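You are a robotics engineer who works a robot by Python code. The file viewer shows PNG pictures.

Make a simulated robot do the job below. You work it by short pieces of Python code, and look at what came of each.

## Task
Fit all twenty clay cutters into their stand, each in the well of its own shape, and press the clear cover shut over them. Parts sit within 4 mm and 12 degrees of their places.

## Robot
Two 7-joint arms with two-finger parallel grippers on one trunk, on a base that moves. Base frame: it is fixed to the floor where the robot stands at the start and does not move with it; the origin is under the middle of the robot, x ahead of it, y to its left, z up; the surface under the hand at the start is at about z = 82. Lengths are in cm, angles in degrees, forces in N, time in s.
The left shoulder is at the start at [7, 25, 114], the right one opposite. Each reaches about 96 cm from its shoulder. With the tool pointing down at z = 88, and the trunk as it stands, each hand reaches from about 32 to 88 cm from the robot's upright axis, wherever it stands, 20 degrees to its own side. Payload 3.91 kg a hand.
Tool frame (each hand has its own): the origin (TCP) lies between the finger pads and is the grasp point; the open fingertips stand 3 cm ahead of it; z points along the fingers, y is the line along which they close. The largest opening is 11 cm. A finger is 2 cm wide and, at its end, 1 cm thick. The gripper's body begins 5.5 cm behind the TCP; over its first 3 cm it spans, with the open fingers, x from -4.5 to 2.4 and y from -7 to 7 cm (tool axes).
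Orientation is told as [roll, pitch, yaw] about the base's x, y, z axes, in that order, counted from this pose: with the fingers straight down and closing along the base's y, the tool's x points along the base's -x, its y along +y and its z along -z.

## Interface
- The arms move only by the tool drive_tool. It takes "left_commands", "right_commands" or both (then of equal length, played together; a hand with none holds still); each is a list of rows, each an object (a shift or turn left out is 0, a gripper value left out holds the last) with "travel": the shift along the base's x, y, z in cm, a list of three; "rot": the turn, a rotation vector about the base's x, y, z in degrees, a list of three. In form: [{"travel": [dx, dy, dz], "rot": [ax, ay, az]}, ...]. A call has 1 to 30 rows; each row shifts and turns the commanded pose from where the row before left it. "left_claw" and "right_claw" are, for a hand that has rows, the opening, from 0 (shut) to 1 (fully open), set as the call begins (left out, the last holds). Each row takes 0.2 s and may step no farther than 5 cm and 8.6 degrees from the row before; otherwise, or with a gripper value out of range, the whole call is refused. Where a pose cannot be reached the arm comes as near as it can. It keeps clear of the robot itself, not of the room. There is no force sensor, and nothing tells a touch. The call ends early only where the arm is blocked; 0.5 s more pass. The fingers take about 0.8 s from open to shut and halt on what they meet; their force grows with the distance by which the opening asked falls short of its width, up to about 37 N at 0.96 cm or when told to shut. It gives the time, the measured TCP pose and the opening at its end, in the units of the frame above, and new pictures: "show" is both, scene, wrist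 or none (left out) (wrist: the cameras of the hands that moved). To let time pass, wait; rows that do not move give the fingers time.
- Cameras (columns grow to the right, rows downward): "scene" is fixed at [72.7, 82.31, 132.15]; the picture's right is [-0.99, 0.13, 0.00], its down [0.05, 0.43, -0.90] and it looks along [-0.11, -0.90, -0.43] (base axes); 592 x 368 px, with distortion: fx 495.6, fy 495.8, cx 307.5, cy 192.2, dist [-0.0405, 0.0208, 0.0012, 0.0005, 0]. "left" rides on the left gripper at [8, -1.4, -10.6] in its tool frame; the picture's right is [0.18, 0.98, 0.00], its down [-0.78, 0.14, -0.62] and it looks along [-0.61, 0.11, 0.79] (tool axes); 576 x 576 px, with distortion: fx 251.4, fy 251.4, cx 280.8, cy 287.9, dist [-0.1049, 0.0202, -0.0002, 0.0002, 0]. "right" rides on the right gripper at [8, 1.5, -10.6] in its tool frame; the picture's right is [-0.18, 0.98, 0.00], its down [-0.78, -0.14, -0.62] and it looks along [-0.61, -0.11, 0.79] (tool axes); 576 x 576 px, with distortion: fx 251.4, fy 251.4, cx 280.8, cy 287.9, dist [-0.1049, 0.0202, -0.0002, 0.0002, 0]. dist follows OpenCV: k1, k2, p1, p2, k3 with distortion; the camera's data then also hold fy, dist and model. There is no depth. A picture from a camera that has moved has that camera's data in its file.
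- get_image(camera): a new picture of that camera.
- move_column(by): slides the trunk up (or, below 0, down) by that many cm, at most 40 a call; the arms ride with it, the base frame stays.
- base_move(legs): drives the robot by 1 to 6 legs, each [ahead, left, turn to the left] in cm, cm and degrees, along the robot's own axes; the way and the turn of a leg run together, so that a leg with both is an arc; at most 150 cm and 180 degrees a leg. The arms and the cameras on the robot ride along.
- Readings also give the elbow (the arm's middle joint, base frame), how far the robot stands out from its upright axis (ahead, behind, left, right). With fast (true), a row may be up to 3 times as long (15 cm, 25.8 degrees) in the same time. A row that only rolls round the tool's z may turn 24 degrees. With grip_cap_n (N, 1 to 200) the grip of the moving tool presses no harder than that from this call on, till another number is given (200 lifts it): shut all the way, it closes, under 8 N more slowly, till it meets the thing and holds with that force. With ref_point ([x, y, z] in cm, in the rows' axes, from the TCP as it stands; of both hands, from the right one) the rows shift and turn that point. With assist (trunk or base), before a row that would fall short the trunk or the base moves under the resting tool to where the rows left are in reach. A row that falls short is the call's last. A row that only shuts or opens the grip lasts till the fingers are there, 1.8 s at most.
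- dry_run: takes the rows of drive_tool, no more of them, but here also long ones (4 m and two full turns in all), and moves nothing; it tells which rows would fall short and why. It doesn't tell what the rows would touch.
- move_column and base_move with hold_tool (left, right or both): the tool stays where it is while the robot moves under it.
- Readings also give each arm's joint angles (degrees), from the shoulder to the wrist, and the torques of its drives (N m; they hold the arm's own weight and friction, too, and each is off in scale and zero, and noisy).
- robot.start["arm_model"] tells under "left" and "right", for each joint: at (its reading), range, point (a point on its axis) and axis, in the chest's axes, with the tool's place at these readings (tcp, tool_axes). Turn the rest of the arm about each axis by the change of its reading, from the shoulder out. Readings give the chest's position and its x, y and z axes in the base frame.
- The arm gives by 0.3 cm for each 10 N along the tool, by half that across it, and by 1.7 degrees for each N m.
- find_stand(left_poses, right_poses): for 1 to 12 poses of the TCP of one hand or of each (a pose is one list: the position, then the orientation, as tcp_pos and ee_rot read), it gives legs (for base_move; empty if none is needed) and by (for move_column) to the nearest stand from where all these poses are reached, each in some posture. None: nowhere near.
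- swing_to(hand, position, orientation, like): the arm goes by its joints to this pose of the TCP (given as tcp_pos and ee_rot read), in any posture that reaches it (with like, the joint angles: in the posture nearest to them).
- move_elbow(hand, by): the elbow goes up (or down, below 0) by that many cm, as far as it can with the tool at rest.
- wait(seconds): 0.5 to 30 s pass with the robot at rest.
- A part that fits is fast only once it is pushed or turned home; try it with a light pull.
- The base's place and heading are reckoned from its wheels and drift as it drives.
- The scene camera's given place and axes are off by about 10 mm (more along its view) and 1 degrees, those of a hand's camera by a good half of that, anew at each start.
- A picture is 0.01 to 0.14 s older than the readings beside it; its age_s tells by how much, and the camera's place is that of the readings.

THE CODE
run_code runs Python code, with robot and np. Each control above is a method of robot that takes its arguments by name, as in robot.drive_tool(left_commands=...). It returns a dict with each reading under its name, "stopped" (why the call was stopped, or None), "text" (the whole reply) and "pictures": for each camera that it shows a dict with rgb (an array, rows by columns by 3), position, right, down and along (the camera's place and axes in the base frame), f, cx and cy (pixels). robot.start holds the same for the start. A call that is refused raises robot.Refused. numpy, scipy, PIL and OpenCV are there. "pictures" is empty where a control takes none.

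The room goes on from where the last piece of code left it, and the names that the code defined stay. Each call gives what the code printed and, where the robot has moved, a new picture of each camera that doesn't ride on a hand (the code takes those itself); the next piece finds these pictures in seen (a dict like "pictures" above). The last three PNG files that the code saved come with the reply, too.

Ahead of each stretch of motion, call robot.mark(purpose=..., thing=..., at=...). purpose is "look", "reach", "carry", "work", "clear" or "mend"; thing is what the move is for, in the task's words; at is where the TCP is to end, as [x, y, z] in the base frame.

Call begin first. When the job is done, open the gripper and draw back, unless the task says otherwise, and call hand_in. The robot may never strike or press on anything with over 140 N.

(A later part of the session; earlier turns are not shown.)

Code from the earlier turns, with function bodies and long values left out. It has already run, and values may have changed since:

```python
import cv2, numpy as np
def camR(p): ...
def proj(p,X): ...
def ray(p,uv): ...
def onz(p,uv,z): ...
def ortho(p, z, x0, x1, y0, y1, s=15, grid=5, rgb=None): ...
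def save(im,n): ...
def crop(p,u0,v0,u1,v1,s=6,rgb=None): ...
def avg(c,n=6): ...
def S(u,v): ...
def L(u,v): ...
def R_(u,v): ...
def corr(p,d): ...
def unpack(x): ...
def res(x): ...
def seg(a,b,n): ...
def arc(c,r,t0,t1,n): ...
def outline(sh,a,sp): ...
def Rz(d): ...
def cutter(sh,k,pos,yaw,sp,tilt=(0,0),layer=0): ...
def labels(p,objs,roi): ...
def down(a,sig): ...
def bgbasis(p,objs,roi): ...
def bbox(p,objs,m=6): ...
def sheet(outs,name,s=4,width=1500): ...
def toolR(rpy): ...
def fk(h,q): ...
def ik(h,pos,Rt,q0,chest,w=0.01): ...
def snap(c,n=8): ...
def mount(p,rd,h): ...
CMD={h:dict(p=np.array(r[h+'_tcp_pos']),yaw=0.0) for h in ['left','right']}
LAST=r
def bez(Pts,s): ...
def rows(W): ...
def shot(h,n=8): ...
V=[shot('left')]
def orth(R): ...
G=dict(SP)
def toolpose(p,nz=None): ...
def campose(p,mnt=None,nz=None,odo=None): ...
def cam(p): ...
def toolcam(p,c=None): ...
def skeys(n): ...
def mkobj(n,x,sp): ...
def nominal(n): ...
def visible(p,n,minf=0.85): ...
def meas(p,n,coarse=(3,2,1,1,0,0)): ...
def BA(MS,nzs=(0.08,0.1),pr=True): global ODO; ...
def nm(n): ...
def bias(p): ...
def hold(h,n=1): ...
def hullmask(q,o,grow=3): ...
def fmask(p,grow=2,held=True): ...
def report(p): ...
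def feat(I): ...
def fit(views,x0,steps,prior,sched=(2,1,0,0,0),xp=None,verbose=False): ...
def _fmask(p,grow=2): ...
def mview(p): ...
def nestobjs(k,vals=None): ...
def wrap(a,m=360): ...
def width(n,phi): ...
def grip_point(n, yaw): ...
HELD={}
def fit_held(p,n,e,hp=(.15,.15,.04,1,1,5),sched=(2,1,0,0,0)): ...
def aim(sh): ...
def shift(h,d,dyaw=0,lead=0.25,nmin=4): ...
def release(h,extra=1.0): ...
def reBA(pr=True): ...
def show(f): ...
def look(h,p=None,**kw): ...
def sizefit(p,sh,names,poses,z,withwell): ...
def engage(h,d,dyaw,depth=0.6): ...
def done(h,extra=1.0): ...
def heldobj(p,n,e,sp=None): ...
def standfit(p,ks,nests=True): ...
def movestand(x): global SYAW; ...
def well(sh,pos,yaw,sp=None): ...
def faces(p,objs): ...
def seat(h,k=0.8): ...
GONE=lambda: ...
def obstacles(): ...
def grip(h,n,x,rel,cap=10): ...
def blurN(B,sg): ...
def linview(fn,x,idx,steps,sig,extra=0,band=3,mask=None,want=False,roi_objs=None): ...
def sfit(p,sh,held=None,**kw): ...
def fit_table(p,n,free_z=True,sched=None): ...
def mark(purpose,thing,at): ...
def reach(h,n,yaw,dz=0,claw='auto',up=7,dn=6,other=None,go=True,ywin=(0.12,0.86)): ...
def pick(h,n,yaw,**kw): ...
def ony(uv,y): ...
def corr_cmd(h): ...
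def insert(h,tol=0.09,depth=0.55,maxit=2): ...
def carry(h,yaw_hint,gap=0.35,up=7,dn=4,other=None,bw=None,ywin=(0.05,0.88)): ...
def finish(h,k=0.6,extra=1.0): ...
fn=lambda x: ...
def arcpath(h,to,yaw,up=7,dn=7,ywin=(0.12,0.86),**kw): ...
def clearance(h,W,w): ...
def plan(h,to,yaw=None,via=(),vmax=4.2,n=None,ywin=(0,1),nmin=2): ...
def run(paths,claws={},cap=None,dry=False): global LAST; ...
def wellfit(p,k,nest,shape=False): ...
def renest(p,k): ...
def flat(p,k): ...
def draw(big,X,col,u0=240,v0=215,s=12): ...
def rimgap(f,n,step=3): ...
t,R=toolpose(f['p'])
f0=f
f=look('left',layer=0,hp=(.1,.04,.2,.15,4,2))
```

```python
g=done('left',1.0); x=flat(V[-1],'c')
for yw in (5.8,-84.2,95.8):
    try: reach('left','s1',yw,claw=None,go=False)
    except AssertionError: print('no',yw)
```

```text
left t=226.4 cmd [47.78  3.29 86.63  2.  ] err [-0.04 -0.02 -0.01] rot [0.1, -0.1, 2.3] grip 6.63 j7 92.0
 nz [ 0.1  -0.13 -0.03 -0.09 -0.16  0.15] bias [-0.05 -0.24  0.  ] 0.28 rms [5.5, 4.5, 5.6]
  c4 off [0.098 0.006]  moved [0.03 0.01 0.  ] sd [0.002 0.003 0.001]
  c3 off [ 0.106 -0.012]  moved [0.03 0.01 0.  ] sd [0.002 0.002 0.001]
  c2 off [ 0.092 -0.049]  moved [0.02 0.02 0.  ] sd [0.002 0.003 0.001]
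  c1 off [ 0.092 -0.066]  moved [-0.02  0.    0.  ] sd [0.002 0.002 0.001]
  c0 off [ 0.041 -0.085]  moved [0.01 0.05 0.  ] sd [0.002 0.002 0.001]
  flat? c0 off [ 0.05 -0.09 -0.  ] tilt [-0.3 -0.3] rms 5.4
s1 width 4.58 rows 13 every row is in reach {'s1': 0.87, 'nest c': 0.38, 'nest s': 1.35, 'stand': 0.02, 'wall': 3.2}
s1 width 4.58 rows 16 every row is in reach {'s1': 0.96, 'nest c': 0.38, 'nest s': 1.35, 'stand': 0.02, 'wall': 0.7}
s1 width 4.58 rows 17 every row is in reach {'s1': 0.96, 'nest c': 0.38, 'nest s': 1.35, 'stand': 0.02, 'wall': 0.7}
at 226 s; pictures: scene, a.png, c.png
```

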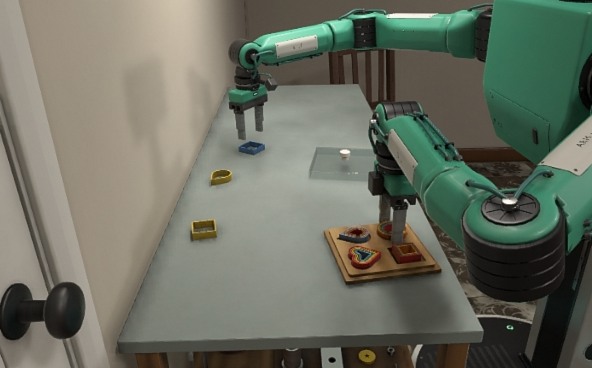

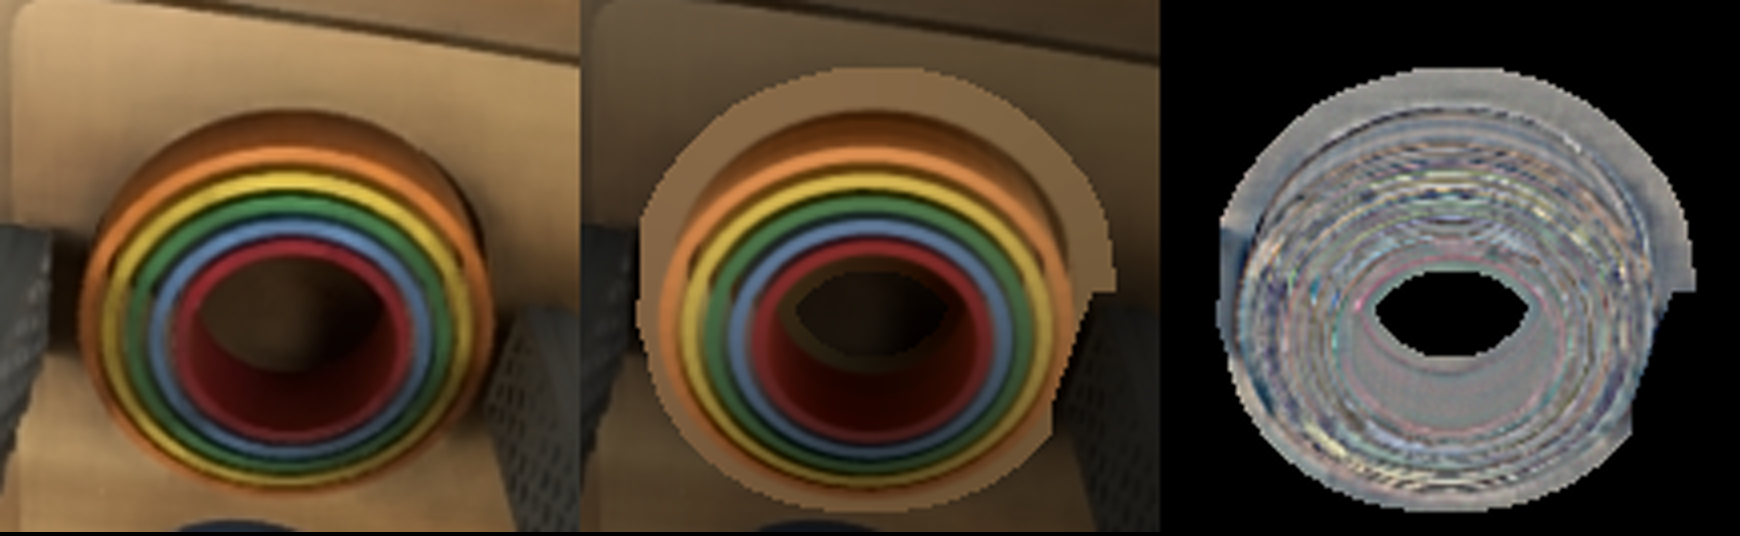

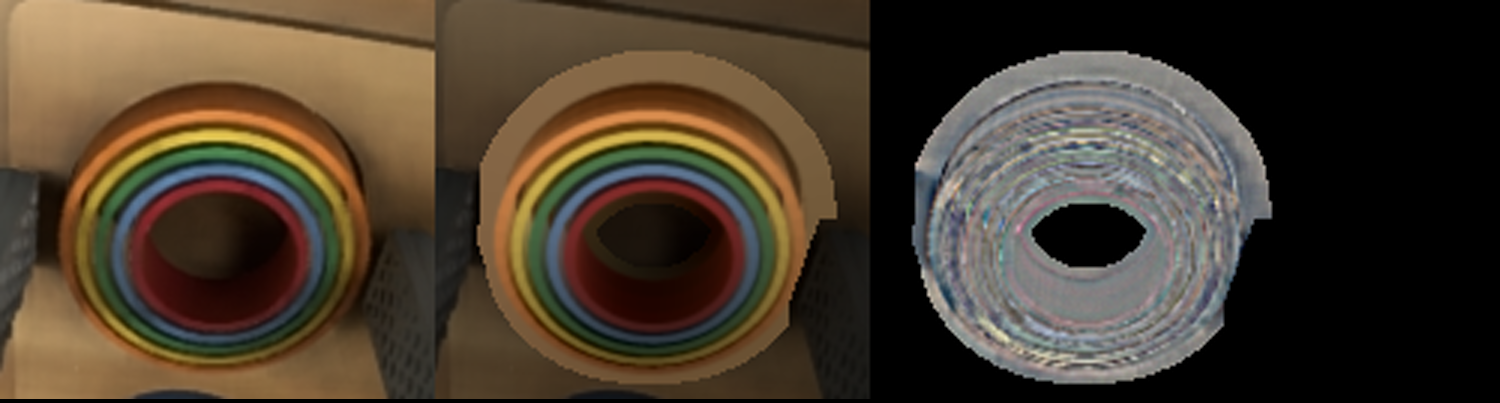

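```python
e=pick('left','s1',5.8,claw=None)
```

```text
s1 width 4.58 rows 13 every row is in reach {'s1': 0.87, 'nest c': 0.38, 'nest s': 1.35, 'stand': 0.02, 'wall': 3.2}
left t=229.5 cmd [83.66 -4.5  85.52  5.8 ] err [ 0.08 -0.11  0.14] rot [-0.1, 0.1, 6.0] grip 6.63 j7 42.2
 fit [83.65 -4.39 81.78  6.28] was [83.61 -4.62  5.82] rel [0.14 0.26 3.76] rms 4.9
 grip point off [0.14 0.25]
left t=231.6 cmd [83.66 -4.5  85.52  5.8 ] err [ 0.08 -0.08  0.14] rot [0.2, 0.3, 5.9] grip 4.56 j7 41.9
 in hand [ 0.08  0.03  3.72 -0.1  -0.56  0.32] from [0.14 0.26 3.76 0.31] rms 4.6 width 4.56 4.58
at 232 s; pictures: scene, b.png
```

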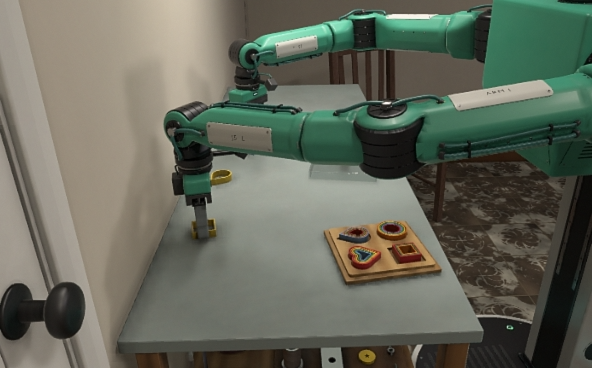

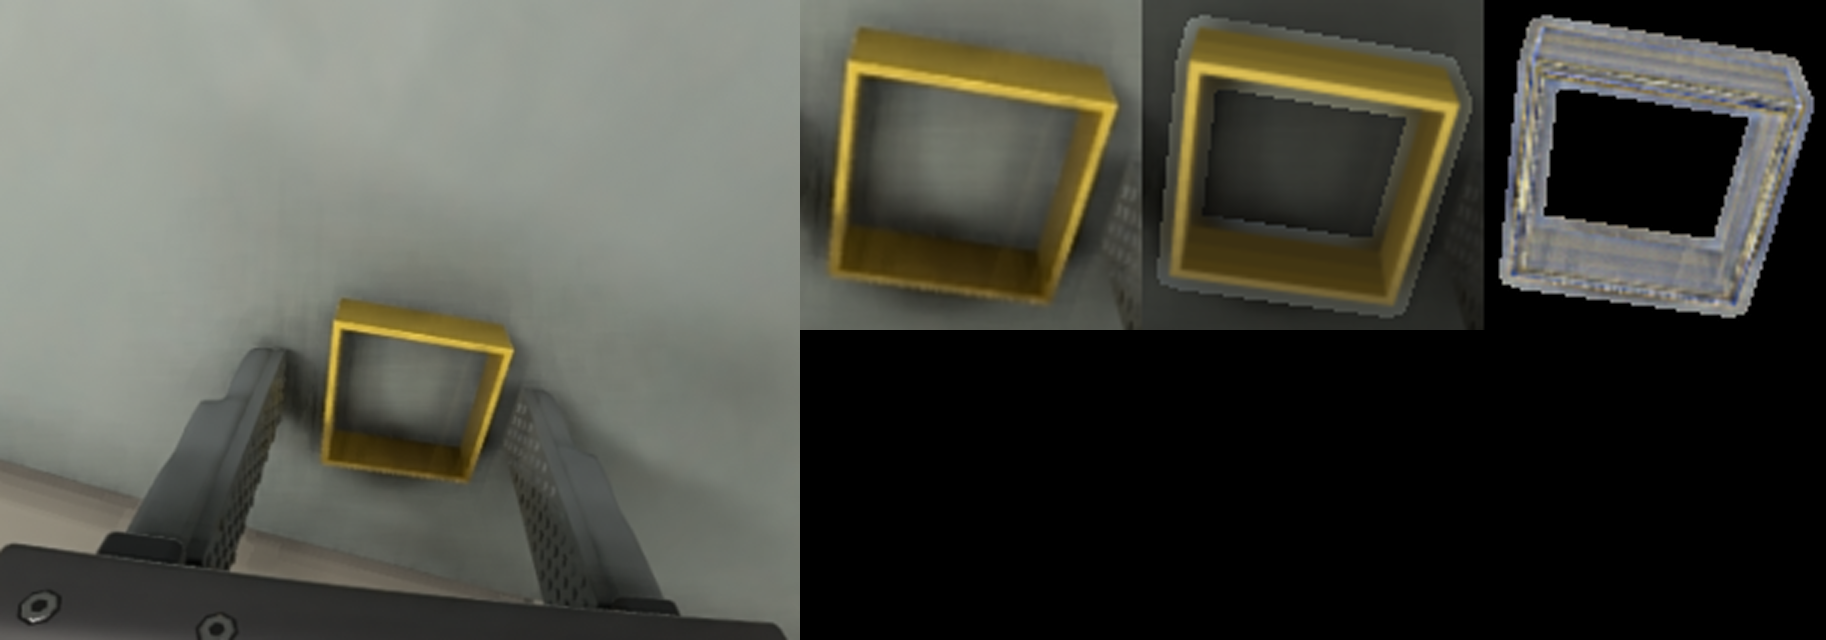

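```python
f=carry('left',4,bw=[-0.03,-0.13,0.08])
rimgap(f,'s1',5)
```

```text
rows 16 every row is in reach {'nest s': 0.32, 'stand': 1.22, 'wall': 3.0}
left t=235.8 cmd [47.05 10.82 88.3   4.14] err [-0.12  0.   -0.07] rot [-0.1, 0.4, 4.4] grip 4.56 j7 86.8
 nz [ 0.04  0.03 -0.04 -0.13  0.06  0.08] bias [-0.05 -0.06  0.02] 0.22 rms [5.4, 6.6, 5.7, 5.5]
  s4 off [-0.042  0.026] -0.1 moved [ 0.04  0.04 -0.57] sd [0.004 0.003 0.162]
  s3 off [-0.073  0.024] 0.1 moved [ 0.04  0.03 -0.3 ] sd [0.009 0.004 0.181]
  s2 off [-0.024 -0.036] 0.1 moved [ 0.03  0.02 -0.29] sd [0.006 0.004 0.146]
  held s1 e [ 0.1   0.03  3.71 -0.11 -0.09  0.38] sd [0.   0.   0.   0.04 0.04 0.03] off [-0.123 -0.009  1.818] 0.6 lean [0.4 0.4]
  to nest [ 0.099 -0.027 -0.571] gap 0.3
[1.83 2.31] gap 0.175 z over top 0.27
[-0.27  2.13] gap 0.154 z over top 0.29
[-2.38  1.96] gap 0.272 z over top 0.3
[-2.2  -0.15] gap 0.217 z over top 0.31
[-2.03 -2.25] gap 0.223 z over top 0.33
[ 0.08 -2.08] gap 0.086 z over top 0.31
[ 2.18 -1.9 ] gap 0.079 z over top 0.3
[2.01 0.2 ] gap 0.023 z over top 0.28
at 236 s; pictures: scene, a.png
```

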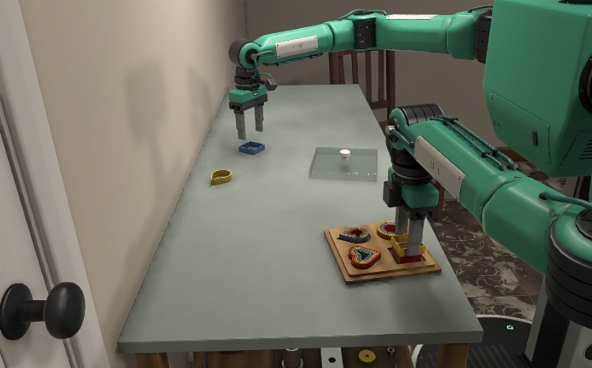

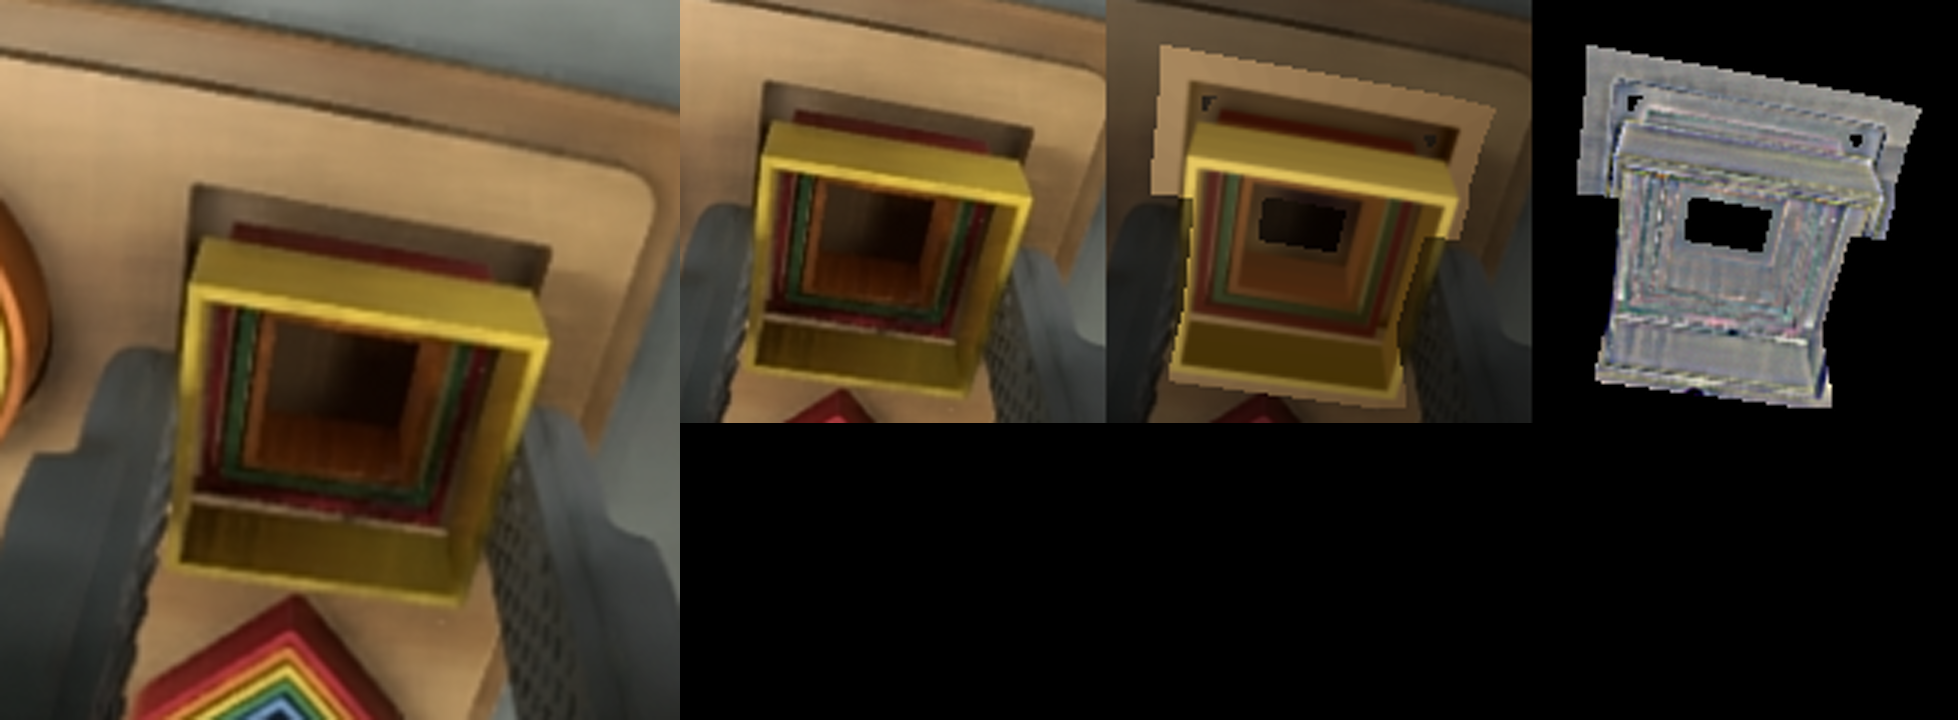

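```python
f=insert('left',depth=0.5); rimgap(f,'s1',5)
```

```text
left t=236.5 cmd [47.13 10.82 88.22  3.72] err [-0.13 -0.04  0.2 ] rot [-0.1, -0.1, 3.9] grip 4.56 j7 86.5
  torq [18.44, 2.81, 7.15, -0.38, -0.01, -0.02, 0.16]
 nz [ 0.06 -0.1  -0.18 -0.05  0.11 -0.07] bias [-0.   -0.16  0.08] 0.12 rms [5.4, 6.7, 5.7, 5.6]
  s4 off [-0.078  0.024] 0.2 moved [ 0.    0.04 -0.36] sd [0.007 0.003 0.197]
  s3 off [-0.074  0.027] 0.1 moved [ 0.04  0.04 -0.28] sd [0.01  0.005 0.206]
  s2 off [-0.029 -0.031] -0.0 moved [ 0.02  0.02 -0.4 ] sd [0.006 0.004 0.142]
  held s1 e [ 0.11  0.02  3.7  -0.13  0.12  0.38] sd [0.   0.   0.   0.04 0.04 0.03] off [ 0.016 -0.107  1.815] 0.1 lean [0.2 0.4]
  to nest [-0.045  0.076 -0.157] gap 0.3
left t=237.7 cmd [47.1  10.88 87.43  3.75] err [-0.08 -0.03  0.14] rot [-0.1, -0.1, 3.9] grip 4.56 j7 86.3
  torq [18.05, 2.52, 7.29, -1.11, 0.14, -0.14, 0.25]
 nz [-0.01  0.03  0.   -0.13 -0.03 -0.04] bias [ 0.01 -0.15  0.  ] 0.1 rms [5.2, 6.6, 5.0, 5.7]
  s4 off [-0.049  0.021] 0.4 moved [ 0.03  0.03 -0.12] sd [0.002 0.003 0.093]
  s3 off [-0.081  0.019] 0.4 moved [0.04 0.03 0.01] sd [0.005 0.004 0.142]
  s2 off [-0.035 -0.041] 0.1 moved [ 0.02  0.01 -0.31] sd [0.006 0.003 0.12 ]
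  held s1 e [ 0.1   0.04  3.7   0.21 -0.18  0.56] sd [0.   0.   0.   0.07 0.05 0.04] off [ 0.008 -0.021  0.938] 0.3 lean [-0.1  0. ]
  to nest [-0.043 -0.02  -0.254] gap -0.58
  slip [-0.01  0.01  0.    0.35 -0.3   0.18]
[1.99 2.29] gap 0.213 z over top -0.58
[-0.12  2.13] gap 0.137 z over top -0.58
[-2.23  1.96] gap 0.153 z over top -0.59
[-2.06 -0.14] gap 0.076 z over top -0.59
[-1.9  -2.25] gap 0.131 z over top -0.59
[ 0.21 -2.09] gap 0.103 z over top -0.58
[ 2.31 -1.92] gap 0.197 z over top -0.57
[2.15 0.18] gap 0.164 z over top -0.58
at 238 s; pictures: scene
```

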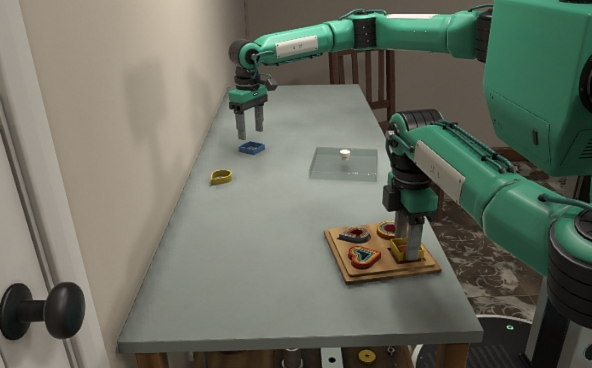

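```python
g=finish('left',0.7); x=flat(V[-1],'s')
c=CMD['left']
WLp=plan('left',np.array([45,33,100.]),-25,via=[c['p']+[0,0,5],c['p']+[0,0,12]],ywin=(0.25,0.95))
print(WLp.round(1)); print(clearance('left',WLp,LAST['left_grip_width']))
reach('right','s0',-38.8,claw=7.4,up=0,dn=1.5,other={'left':WLp},go=False)
```

```text
left t=238.8 cmd [47.09 10.89 86.84  3.53] err [-0.17 -0.05 -0.08] rot [-0.2, 0.0, 3.6] grip 4.56 j7 85.8
  torq [17.82, 2.9, 6.34, -1.04, -0.04, -0.01, 0.19]
left t=239.8 cmd [47.09 10.89 86.84  3.53] err [-0.17 -0.09 -0.04] rot [-0.2, 0.0, 3.6] grip 5.53 j7 85.8
 nz [ 0.06 -0.11  0.   -0.01 -0.1   0.06] bias [-0.08 -0.16 -0.03] 0.1 rms [6.0, 6.4, 4.4, 5.0]
  s4 off [-0.066  0.007] 0.4 moved [ 0.01  0.02 -0.13] sd [0.002 0.002 0.069]
  s3 off [-0.089  0.011] 0.3 moved [ 0.03  0.02 -0.05] sd [0.002 0.003 0.069]
  s2 off [-0.05  -0.041] 0.4 moved [0.   0.01 0.04] sd [0.002 0.003 0.059]
  s1 off [-0.089 -0.026] -0.2 moved [-0.09 -0.02 -0.26] sd [0.002 0.002 0.032]
  flat? s1 off [-0.1  -0.04  0.  ] tilt [-0.5  0.1] rms 5.9
[[ 47.1  10.9  86.8   3.5]
 [ 47.1  10.9  88.3   3.5]
 [ 47.1  11.3  91.1   3.1]
 [ 46.9  12.7  93.8  -3.1]
 [ 46.7  15.   95.9  -9.3]
 [ 46.4  18.   97.4 -14.8]
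 [ 46.1  21.4  98.5 -19.1]
 [ 45.8  25.1  99.2 -22.2]
 [ 45.4  28.7  99.7 -24.5]
 [ 45.1  31.6  99.9 -25. ]
 [ 45.   33.  100.  -25. ]]
{'nest c': 1.0, 'nest s': 0.45, 'stand': 0.23}
s0 width 5.18 rows 3 every row is in reach {'s0': 1.03}
at 240 s; pictures: scene, a.png, c.png
```

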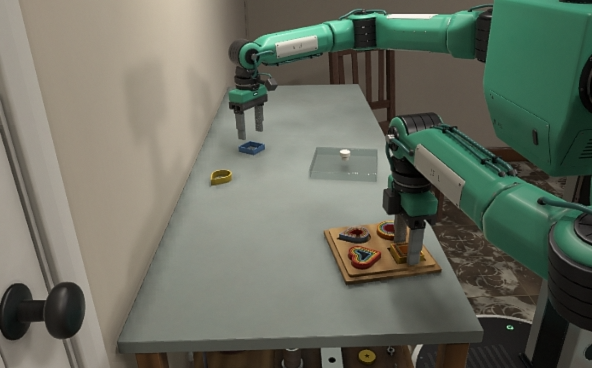

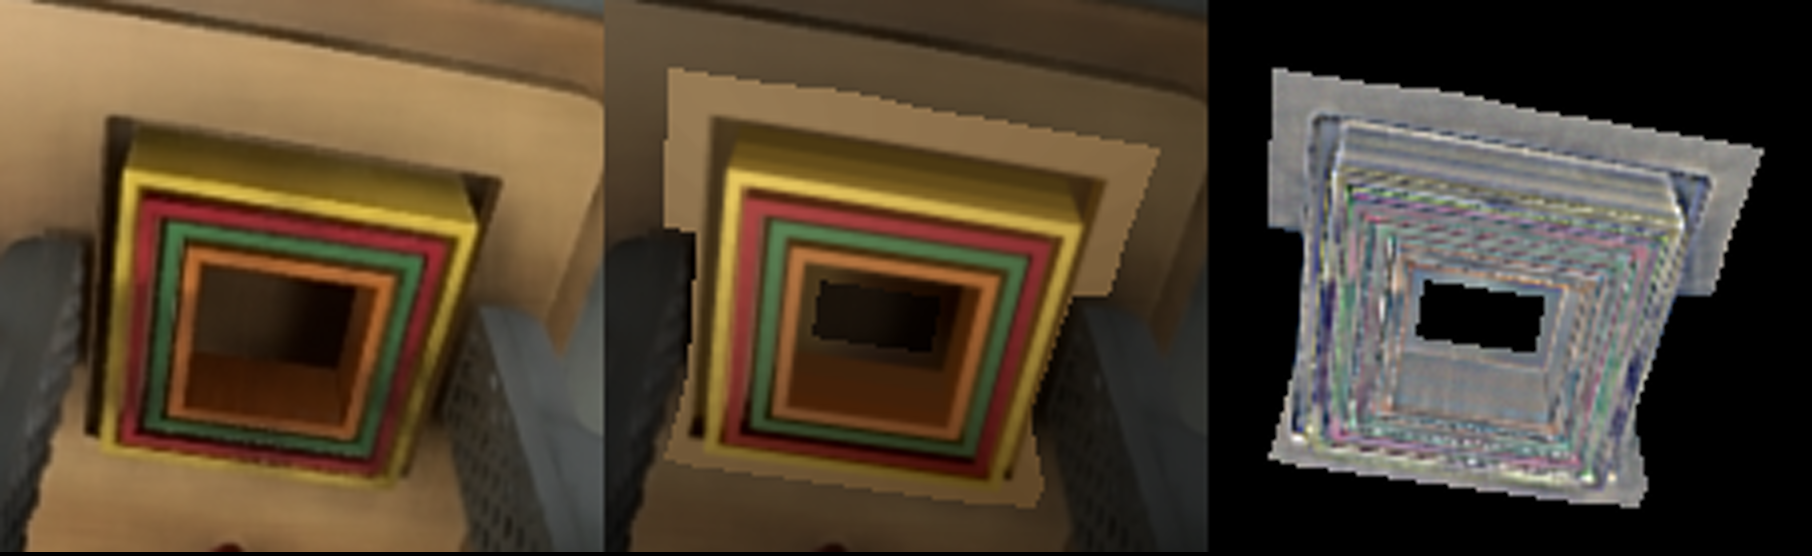

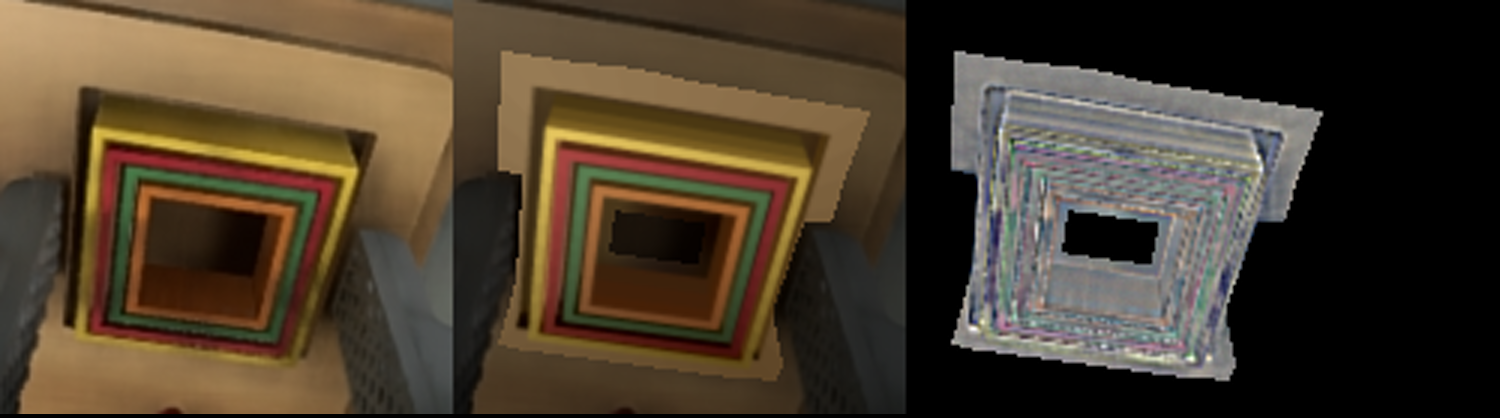

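```python
_ap=arcpath
def arcpath(h,to,yaw,up=7,dn=7,ywin=(0.12,0.86),**kw): return plan(h,to,yaw,n=len(WLp)-1)
try:
    e=pick('right','s0',-38.8,claw=7.4,other={'left':WLp})
finally:
    arcpath=_ap
pl=shot('left'); save(pl['rgb'],'c.png')
```

```text
s0 width 5.18 rows 10 every row is in reach {'s0': 1.01}
right t=243.0 cmd [ 72.97 -48.22  85.58 -38.8 ] err [-0.12 -0.03  0.09] rot [0.2, 0.0, -38.4] grip 7.38 j7 -116.8
left t=243.0 cmd [ 45.  33. 100. -25.] err [-0.21  0.09  0.12] rot [0.0, 0.0, -24.8] grip 5.53 j7 22.6
 fit [ 72.92 -48.25  81.9   51.16] was [ 72.97 -48.32  51.18] rel [-0.07  0.13  3.79] rms 3.4
 grip point off [-0.08  0.14]
right t=244.5 cmd [ 72.97 -48.22  85.58 -38.8 ] err [-0.15 -0.04  0.1 ] rot [0.0, 0.1, -38.5] grip 5.11 j7 -116.9
 in hand [-0.12 -0.05  3.82 -0.07 -0.11  0.51] from [-0.07  0.13  3.79 -0.34] rms 3.4 width 5.11 5.18
at 245 s; pictures: scene, b.png, c.png
```

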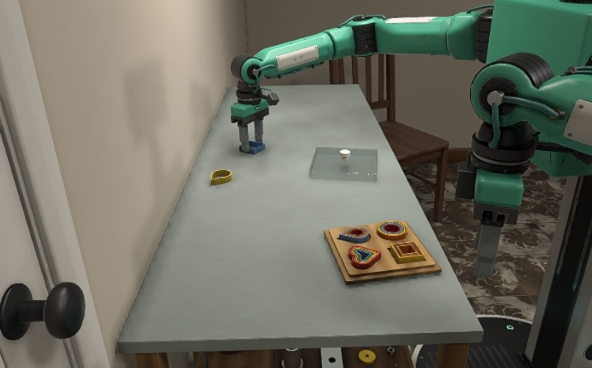

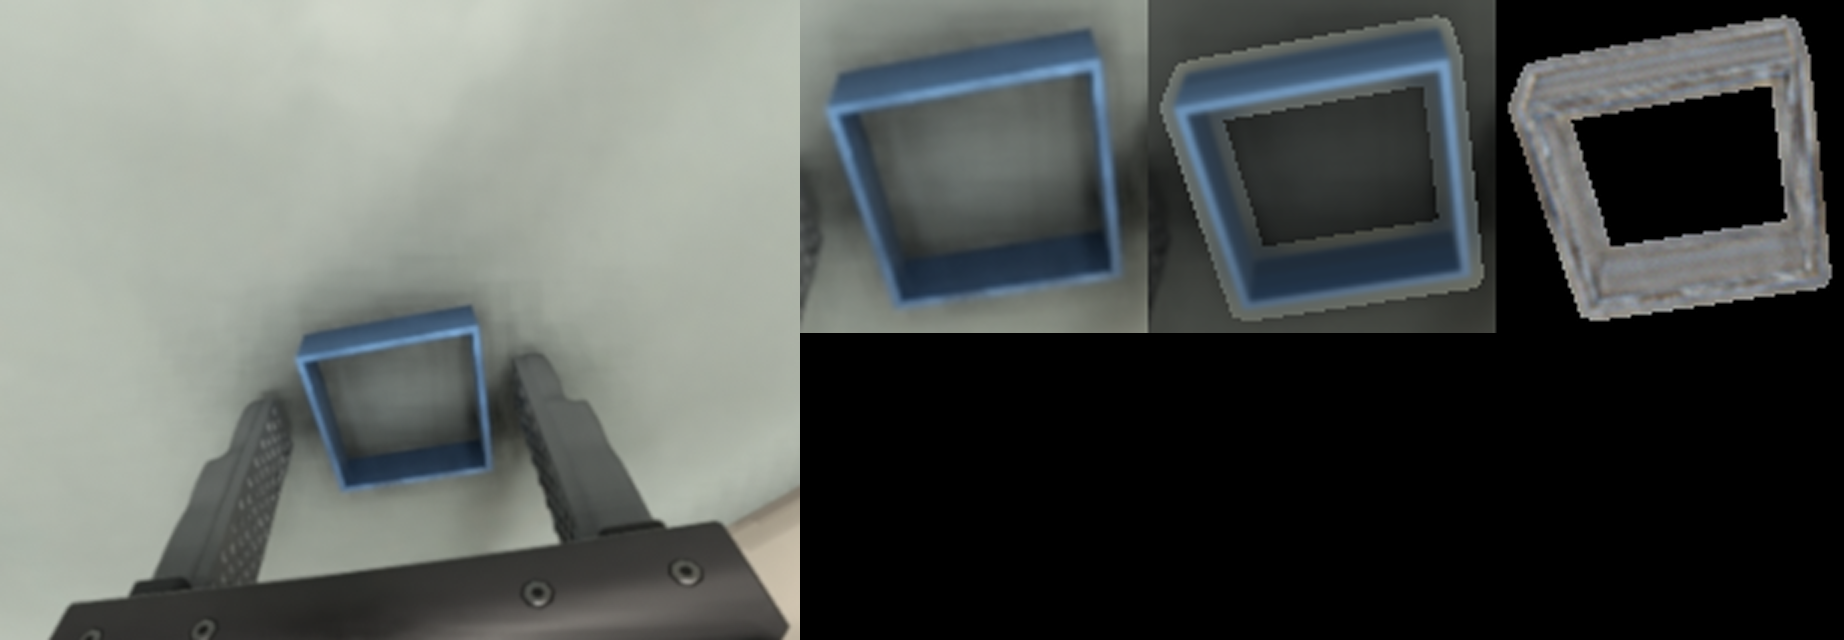

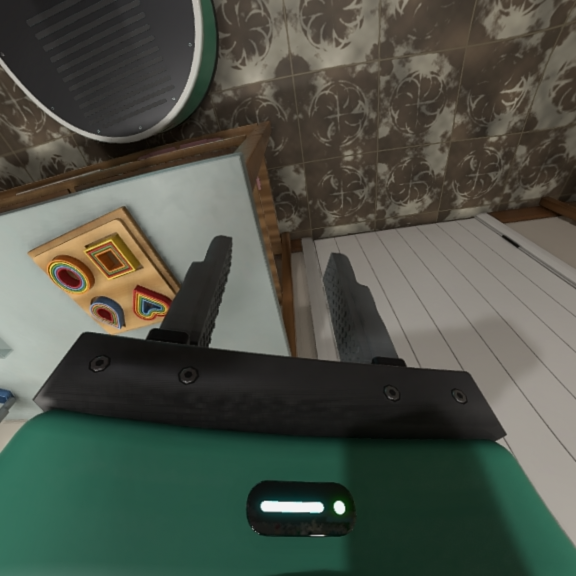

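```python
PL0=pl
f=carry('right',4,bw=[0.0,-0.2,-0.05],up=8,dn=5)
rimgap(f,'s0',5)
```

```text
rows 23 every row is in reach {'nest s': 0.41, 'stand': 1.35}
right t=249.5 cmd [46.78 10.98 88.53  3.43] err [-0.09 -0.12 -0.07] rot [-0.1, 0.0, 3.5] grip 5.1 j7 -80.9
 nz [ 0.08  0.02 -0.21 -0.19  0.11  0.17] bias [-0.07 -0.09 -0.09] 0.26 rms [4.1, 3.7, 4.8]
  s4 off [-0.045 -0.015] 0.5 moved [ 0.02 -0.02  0.16] sd [0.004 0.005 0.155]
  s3 off [-0.073  0.005] 0.5 moved [ 0.02 -0.01  0.13] sd [0.008 0.008 0.208]
  s2 off [-0.037 -0.033] 0.7 moved [0.01 0.01 0.32] sd [0.009 0.009 0.216]
  s1 off [-0.152 -0.061] -0.8 moved [-0.06 -0.04 -0.63] sd [0.007 0.008 0.182]
  held s0 e [-0.01 -0.04  3.89  0.    0.45 -0.11] sd [0.   0.   0.01 0.05 0.07 0.04] off [-0.274  0.062  1.751] -0.5 lean [0.5 0.4]
  to nest [ 0.122 -0.124 -0.272] gap 0.23
[2.13 2.68] gap 0.262 z over top 0.2
[-0.27  2.53] gap 0.25 z over top 0.22
[-2.68  2.38] gap 0.343 z over top 0.24
[-2.53 -0.03] gap 0.234 z over top 0.25
[-2.38 -2.43] gap 0.223 z over top 0.27
[ 0.03 -2.28] gap -0.011 z over top 0.25
[ 2.44 -2.13] gap 0.017 z over top 0.22
[2.29 0.27] gap 0.006 z over top 0.21
at 250 s; pictures: scene, a.png
```

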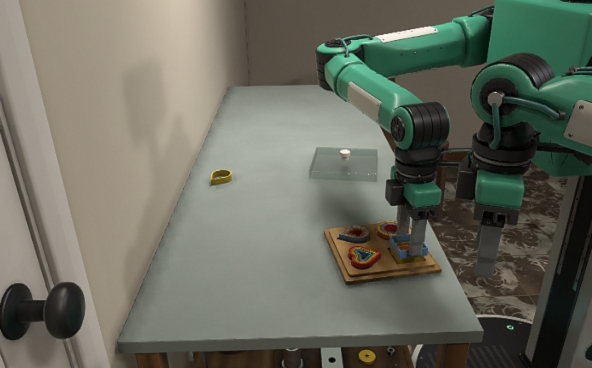

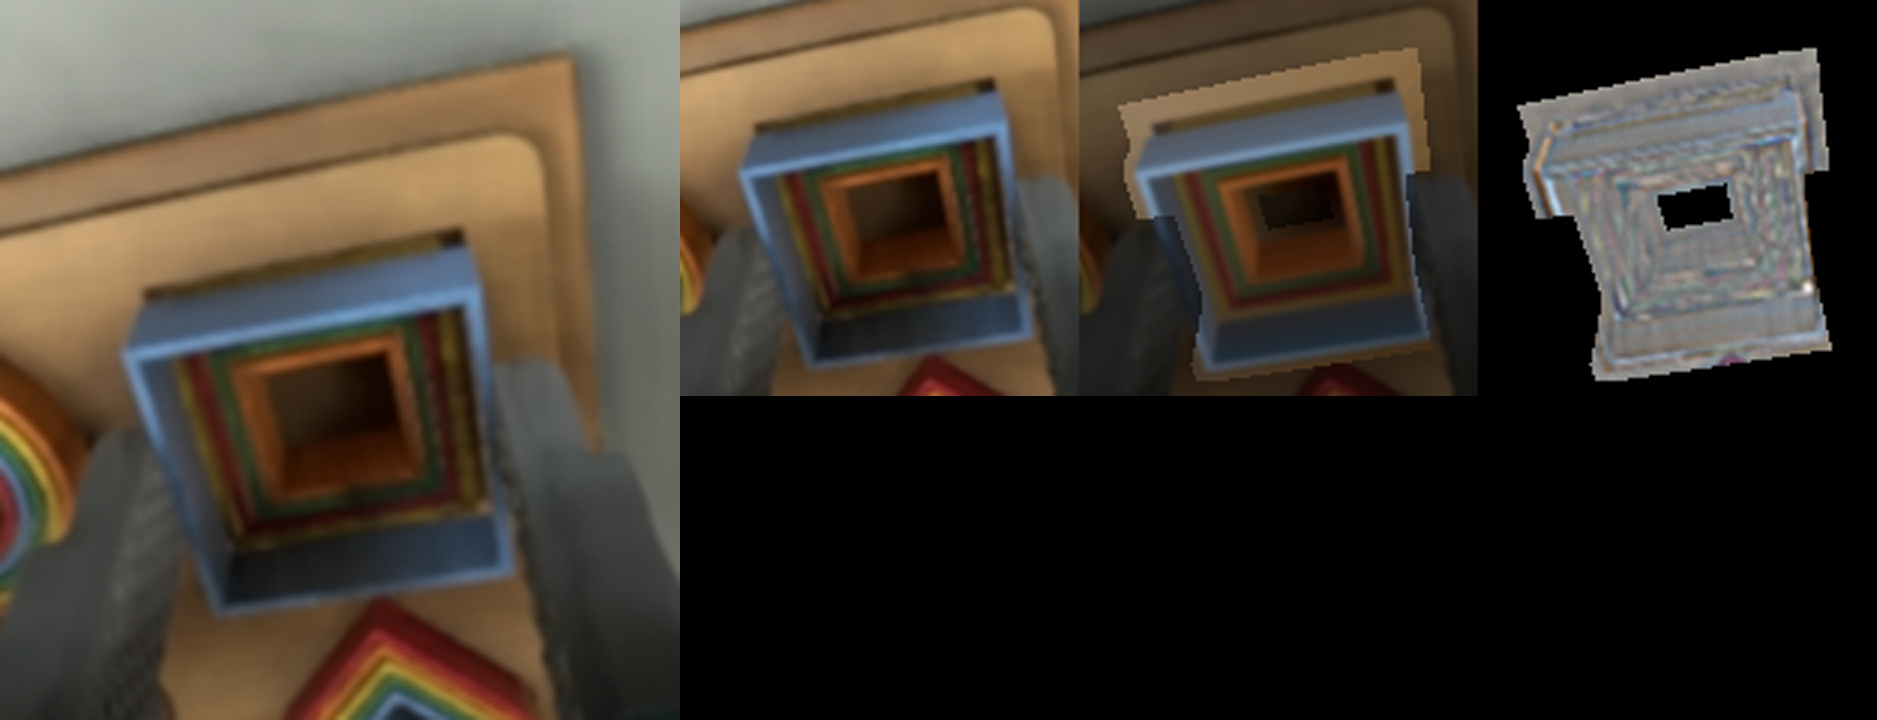

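```python
HELD['right']['e']=f['e']
shift('right',[0.16,-0.07,0.0],0.2,nmin=3); f=look('right'); rimgap(f,'s0',5)
```

```text
right t=251.1 cmd [46.94 10.91 88.53  3.63] err [-0.14 -0.09  0.03] rot [-0.1, 0.0, 3.5] grip 5.1 j7 -81.1
  torq [21.35, -0.32, 10.36, 0.51, -0.2, -0.27, -0.02]
 nz [ 0.01  0.1  -0.16 -0.23  0.06  0.31] bias [-0.04 -0.08 -0.07] 0.1 rms [3.9, 3.8, 4.8]
  s4 off [-0.051 -0.016] 0.5 moved [ 0.02 -0.02  0.1 ] sd [0.004 0.005 0.16 ]
  s3 off [-0.056  0.01 ] 0.6 moved [ 0.03 -0.    0.3 ] sd [0.009 0.009 0.237]
  s2 off [-0.029 -0.043] 0.4 moved [ 0.02 -0.    0.04] sd [0.013 0.01  0.265]
  s1 off [-0.131 -0.044] -0.6 moved [-0.04 -0.02 -0.39] sd [0.006 0.008 0.173]
  held s0 e [-0.05 -0.04  3.95  0.07  0.3  -0.16] sd [0.   0.   0.01 0.05 0.06 0.04] off [-0.053  0.014  1.718] -0.5 lean [0.4 0.2]
  to nest [-0.078 -0.058 -0.031] gap 0.2
[2.33 2.62] gap 0.265 z over top 0.17
[-0.07  2.47] gap 0.173 z over top 0.19
[-2.48  2.31] gap 0.176 z over top 0.2
[-2.33 -0.09] gap 0.039 z over top 0.21
[-2.18 -2.5 ] gap 0.078 z over top 0.22
[ 0.23 -2.35] gap 0.067 z over top 0.21
[ 2.64 -2.2 ] gap 0.213 z over top 0.19
[2.48 0.21] gap 0.201 z over top 0.18
at 251 s; pictures: scene, a.png
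```

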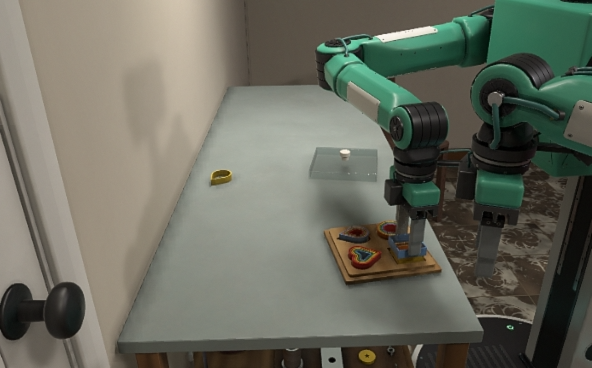

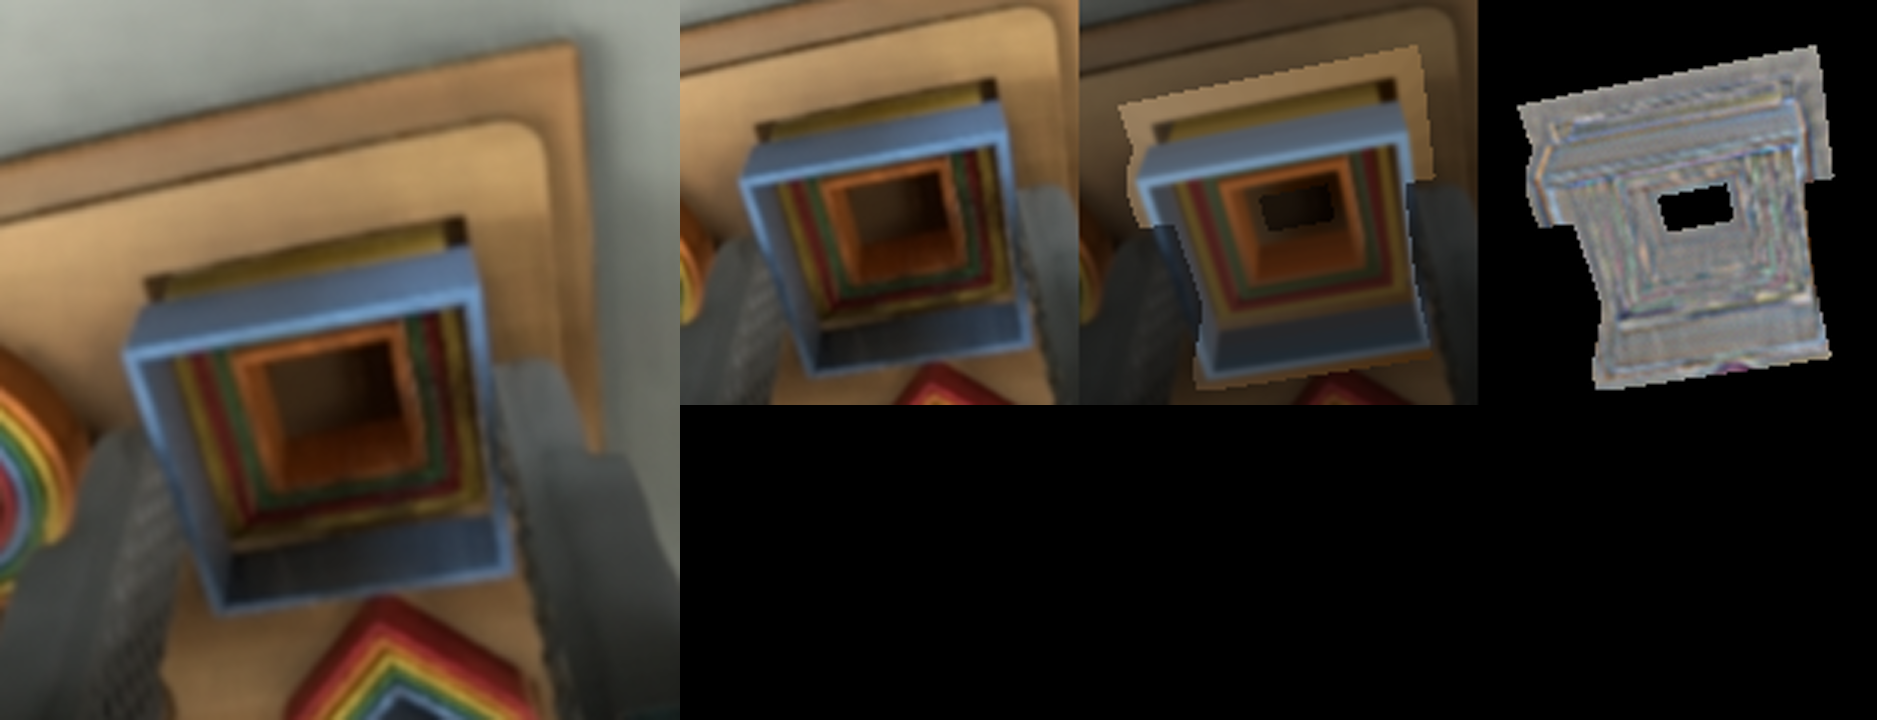

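```python
f=engage('right',[-0.04,-0.03],0.2,0.45); rimgap(f,'s0',5)
```

```text
right t=252.2 cmd [46.9  10.88 87.88  3.83] err [-0.12  0.01 -0.04] rot [-0.3, 0.1, 3.9] grip 5.1 j7 -81.6
  torq [20.86, -1.01, 10.3, 0.14, -0.23, -0.28, -0.04]
 nz [ 0.04 -0.02 -0.08 -0.13  0.07  0.17] bias [-0.04 -0.15 -0.13] 0.33 rms [3.6, 3.7, 4.2]
  s4 off [-0.053 -0.02 ] 0.4 moved [ 0.01 -0.03 -0.01] sd [0.003 0.004 0.106]
  s3 off [-0.083 -0.002] 0.3 moved [ 0.01 -0.01 -0.08] sd [0.005 0.006 0.126]
  s2 off [-0.037 -0.05 ] 0.6 moved [ 0.01 -0.01  0.2 ] sd [0.009 0.006 0.163]
  s1 off [-0.08  -0.067] 0.0 moved [ 0.01 -0.04  0.18] sd [0.009 0.005 0.144]
  held s0 e [-0.1  -0.04  4.03  0.2  -0.16 -0.14] sd [0.   0.   0.01 0.1  0.07 0.05] off [-0.032 -0.094  0.934] -0.1 lean [-0.1  0.2]
  to nest [-0.048  0.027  0.098] gap -0.59
  slip [-0.05 -0.01  0.08  0.14 -0.46  0.02]
[2.28 2.55] gap 0.19 z over top -0.59
[-0.12  2.38] gap 0.09 z over top -0.59
[-2.53  2.21] gap 0.117 z over top -0.6
[-2.36 -0.2 ] gap 0.074 z over top -0.59
[-2.19 -2.6 ] gap 0.166 z over top -0.58
[ 0.22 -2.43] gap 0.15 z over top -0.58
[ 2.62 -2.26] gap 0.223 z over top -0.57
[2.45 0.14] gap 0.166 z over top -0.58
at 252 s; pictures: scene, a.png
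```

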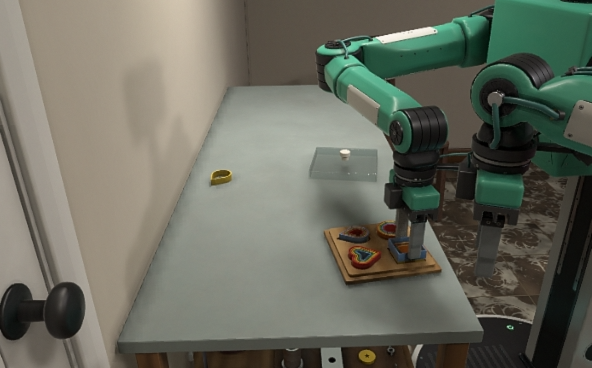

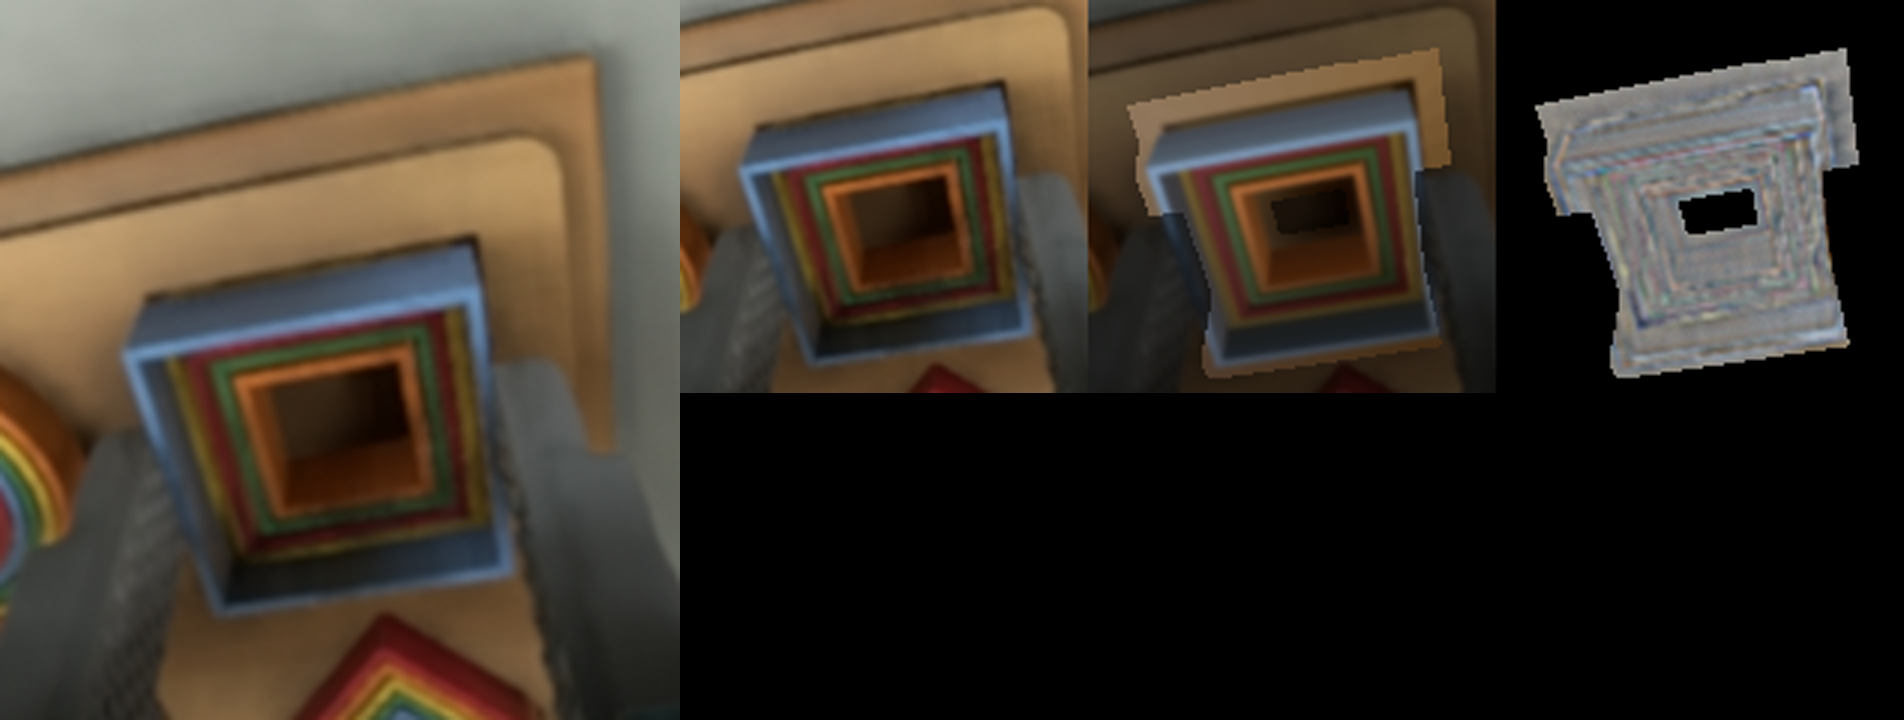

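```python
t,R=toolpose(f['p']); HELD['right']['e']=f['e']*0.5+0.5*HELD['right']['e']
shift('right',[0.08,0.07,G['zw']+4.12-t[2]],0.1,lead=0.2)
f0=f; f=look('right',layer=0,hp=(.1,.04,.1,.15,4,2)); print('slip',(f['e']-f0['e']).round(2))
```

```text
right t=253.5 cmd [46.98 10.95 87.04  3.93] err [-0.08 -0.11 -0.  ] rot [-0.2, 0.1, 3.9] grip 5.1 j7 -81.9
  torq [20.09, -0.59, 9.94, 0.02, -0.38, -0.27, 0.03]
 nz [ 0.21  0.02 -0.18 -0.09  0.08  0.23] bias [ 0.02 -0.17 -0.07] 0.25 rms [4.2, 3.9, 4.9]
  s4 off [-0.051 -0.015] 0.5 moved [ 0.01 -0.02  0.12] sd [0.003 0.004 0.092]
  s3 off [-0.075  0.005] 0.5 moved [ 0.01 -0.01  0.14] sd [0.004 0.005 0.104]
  s2 off [-0.032 -0.045] 0.3 moved [ 0.02 -0.   -0.11] sd [0.005 0.004 0.08 ]
  s1 off [ 0.003 -0.072] 0.0 moved [ 0.09 -0.05  0.18] sd [0.003 0.004 0.052]
  held s0 e [-0.1  -0.04  4.04  0.22 -0.26 -0.11] sd [0.01 0.   0.01 0.1  0.08 0.06] off [ 0.098 -0.038  0.142] -0.0 lean [-0.2  0. ]
  to nest [-0.095 -0.033  0.046] gap -1.38
slip [ 0.    0.    0.01  0.02 -0.11  0.03]
at 253 s; pictures: scene, a.png
```

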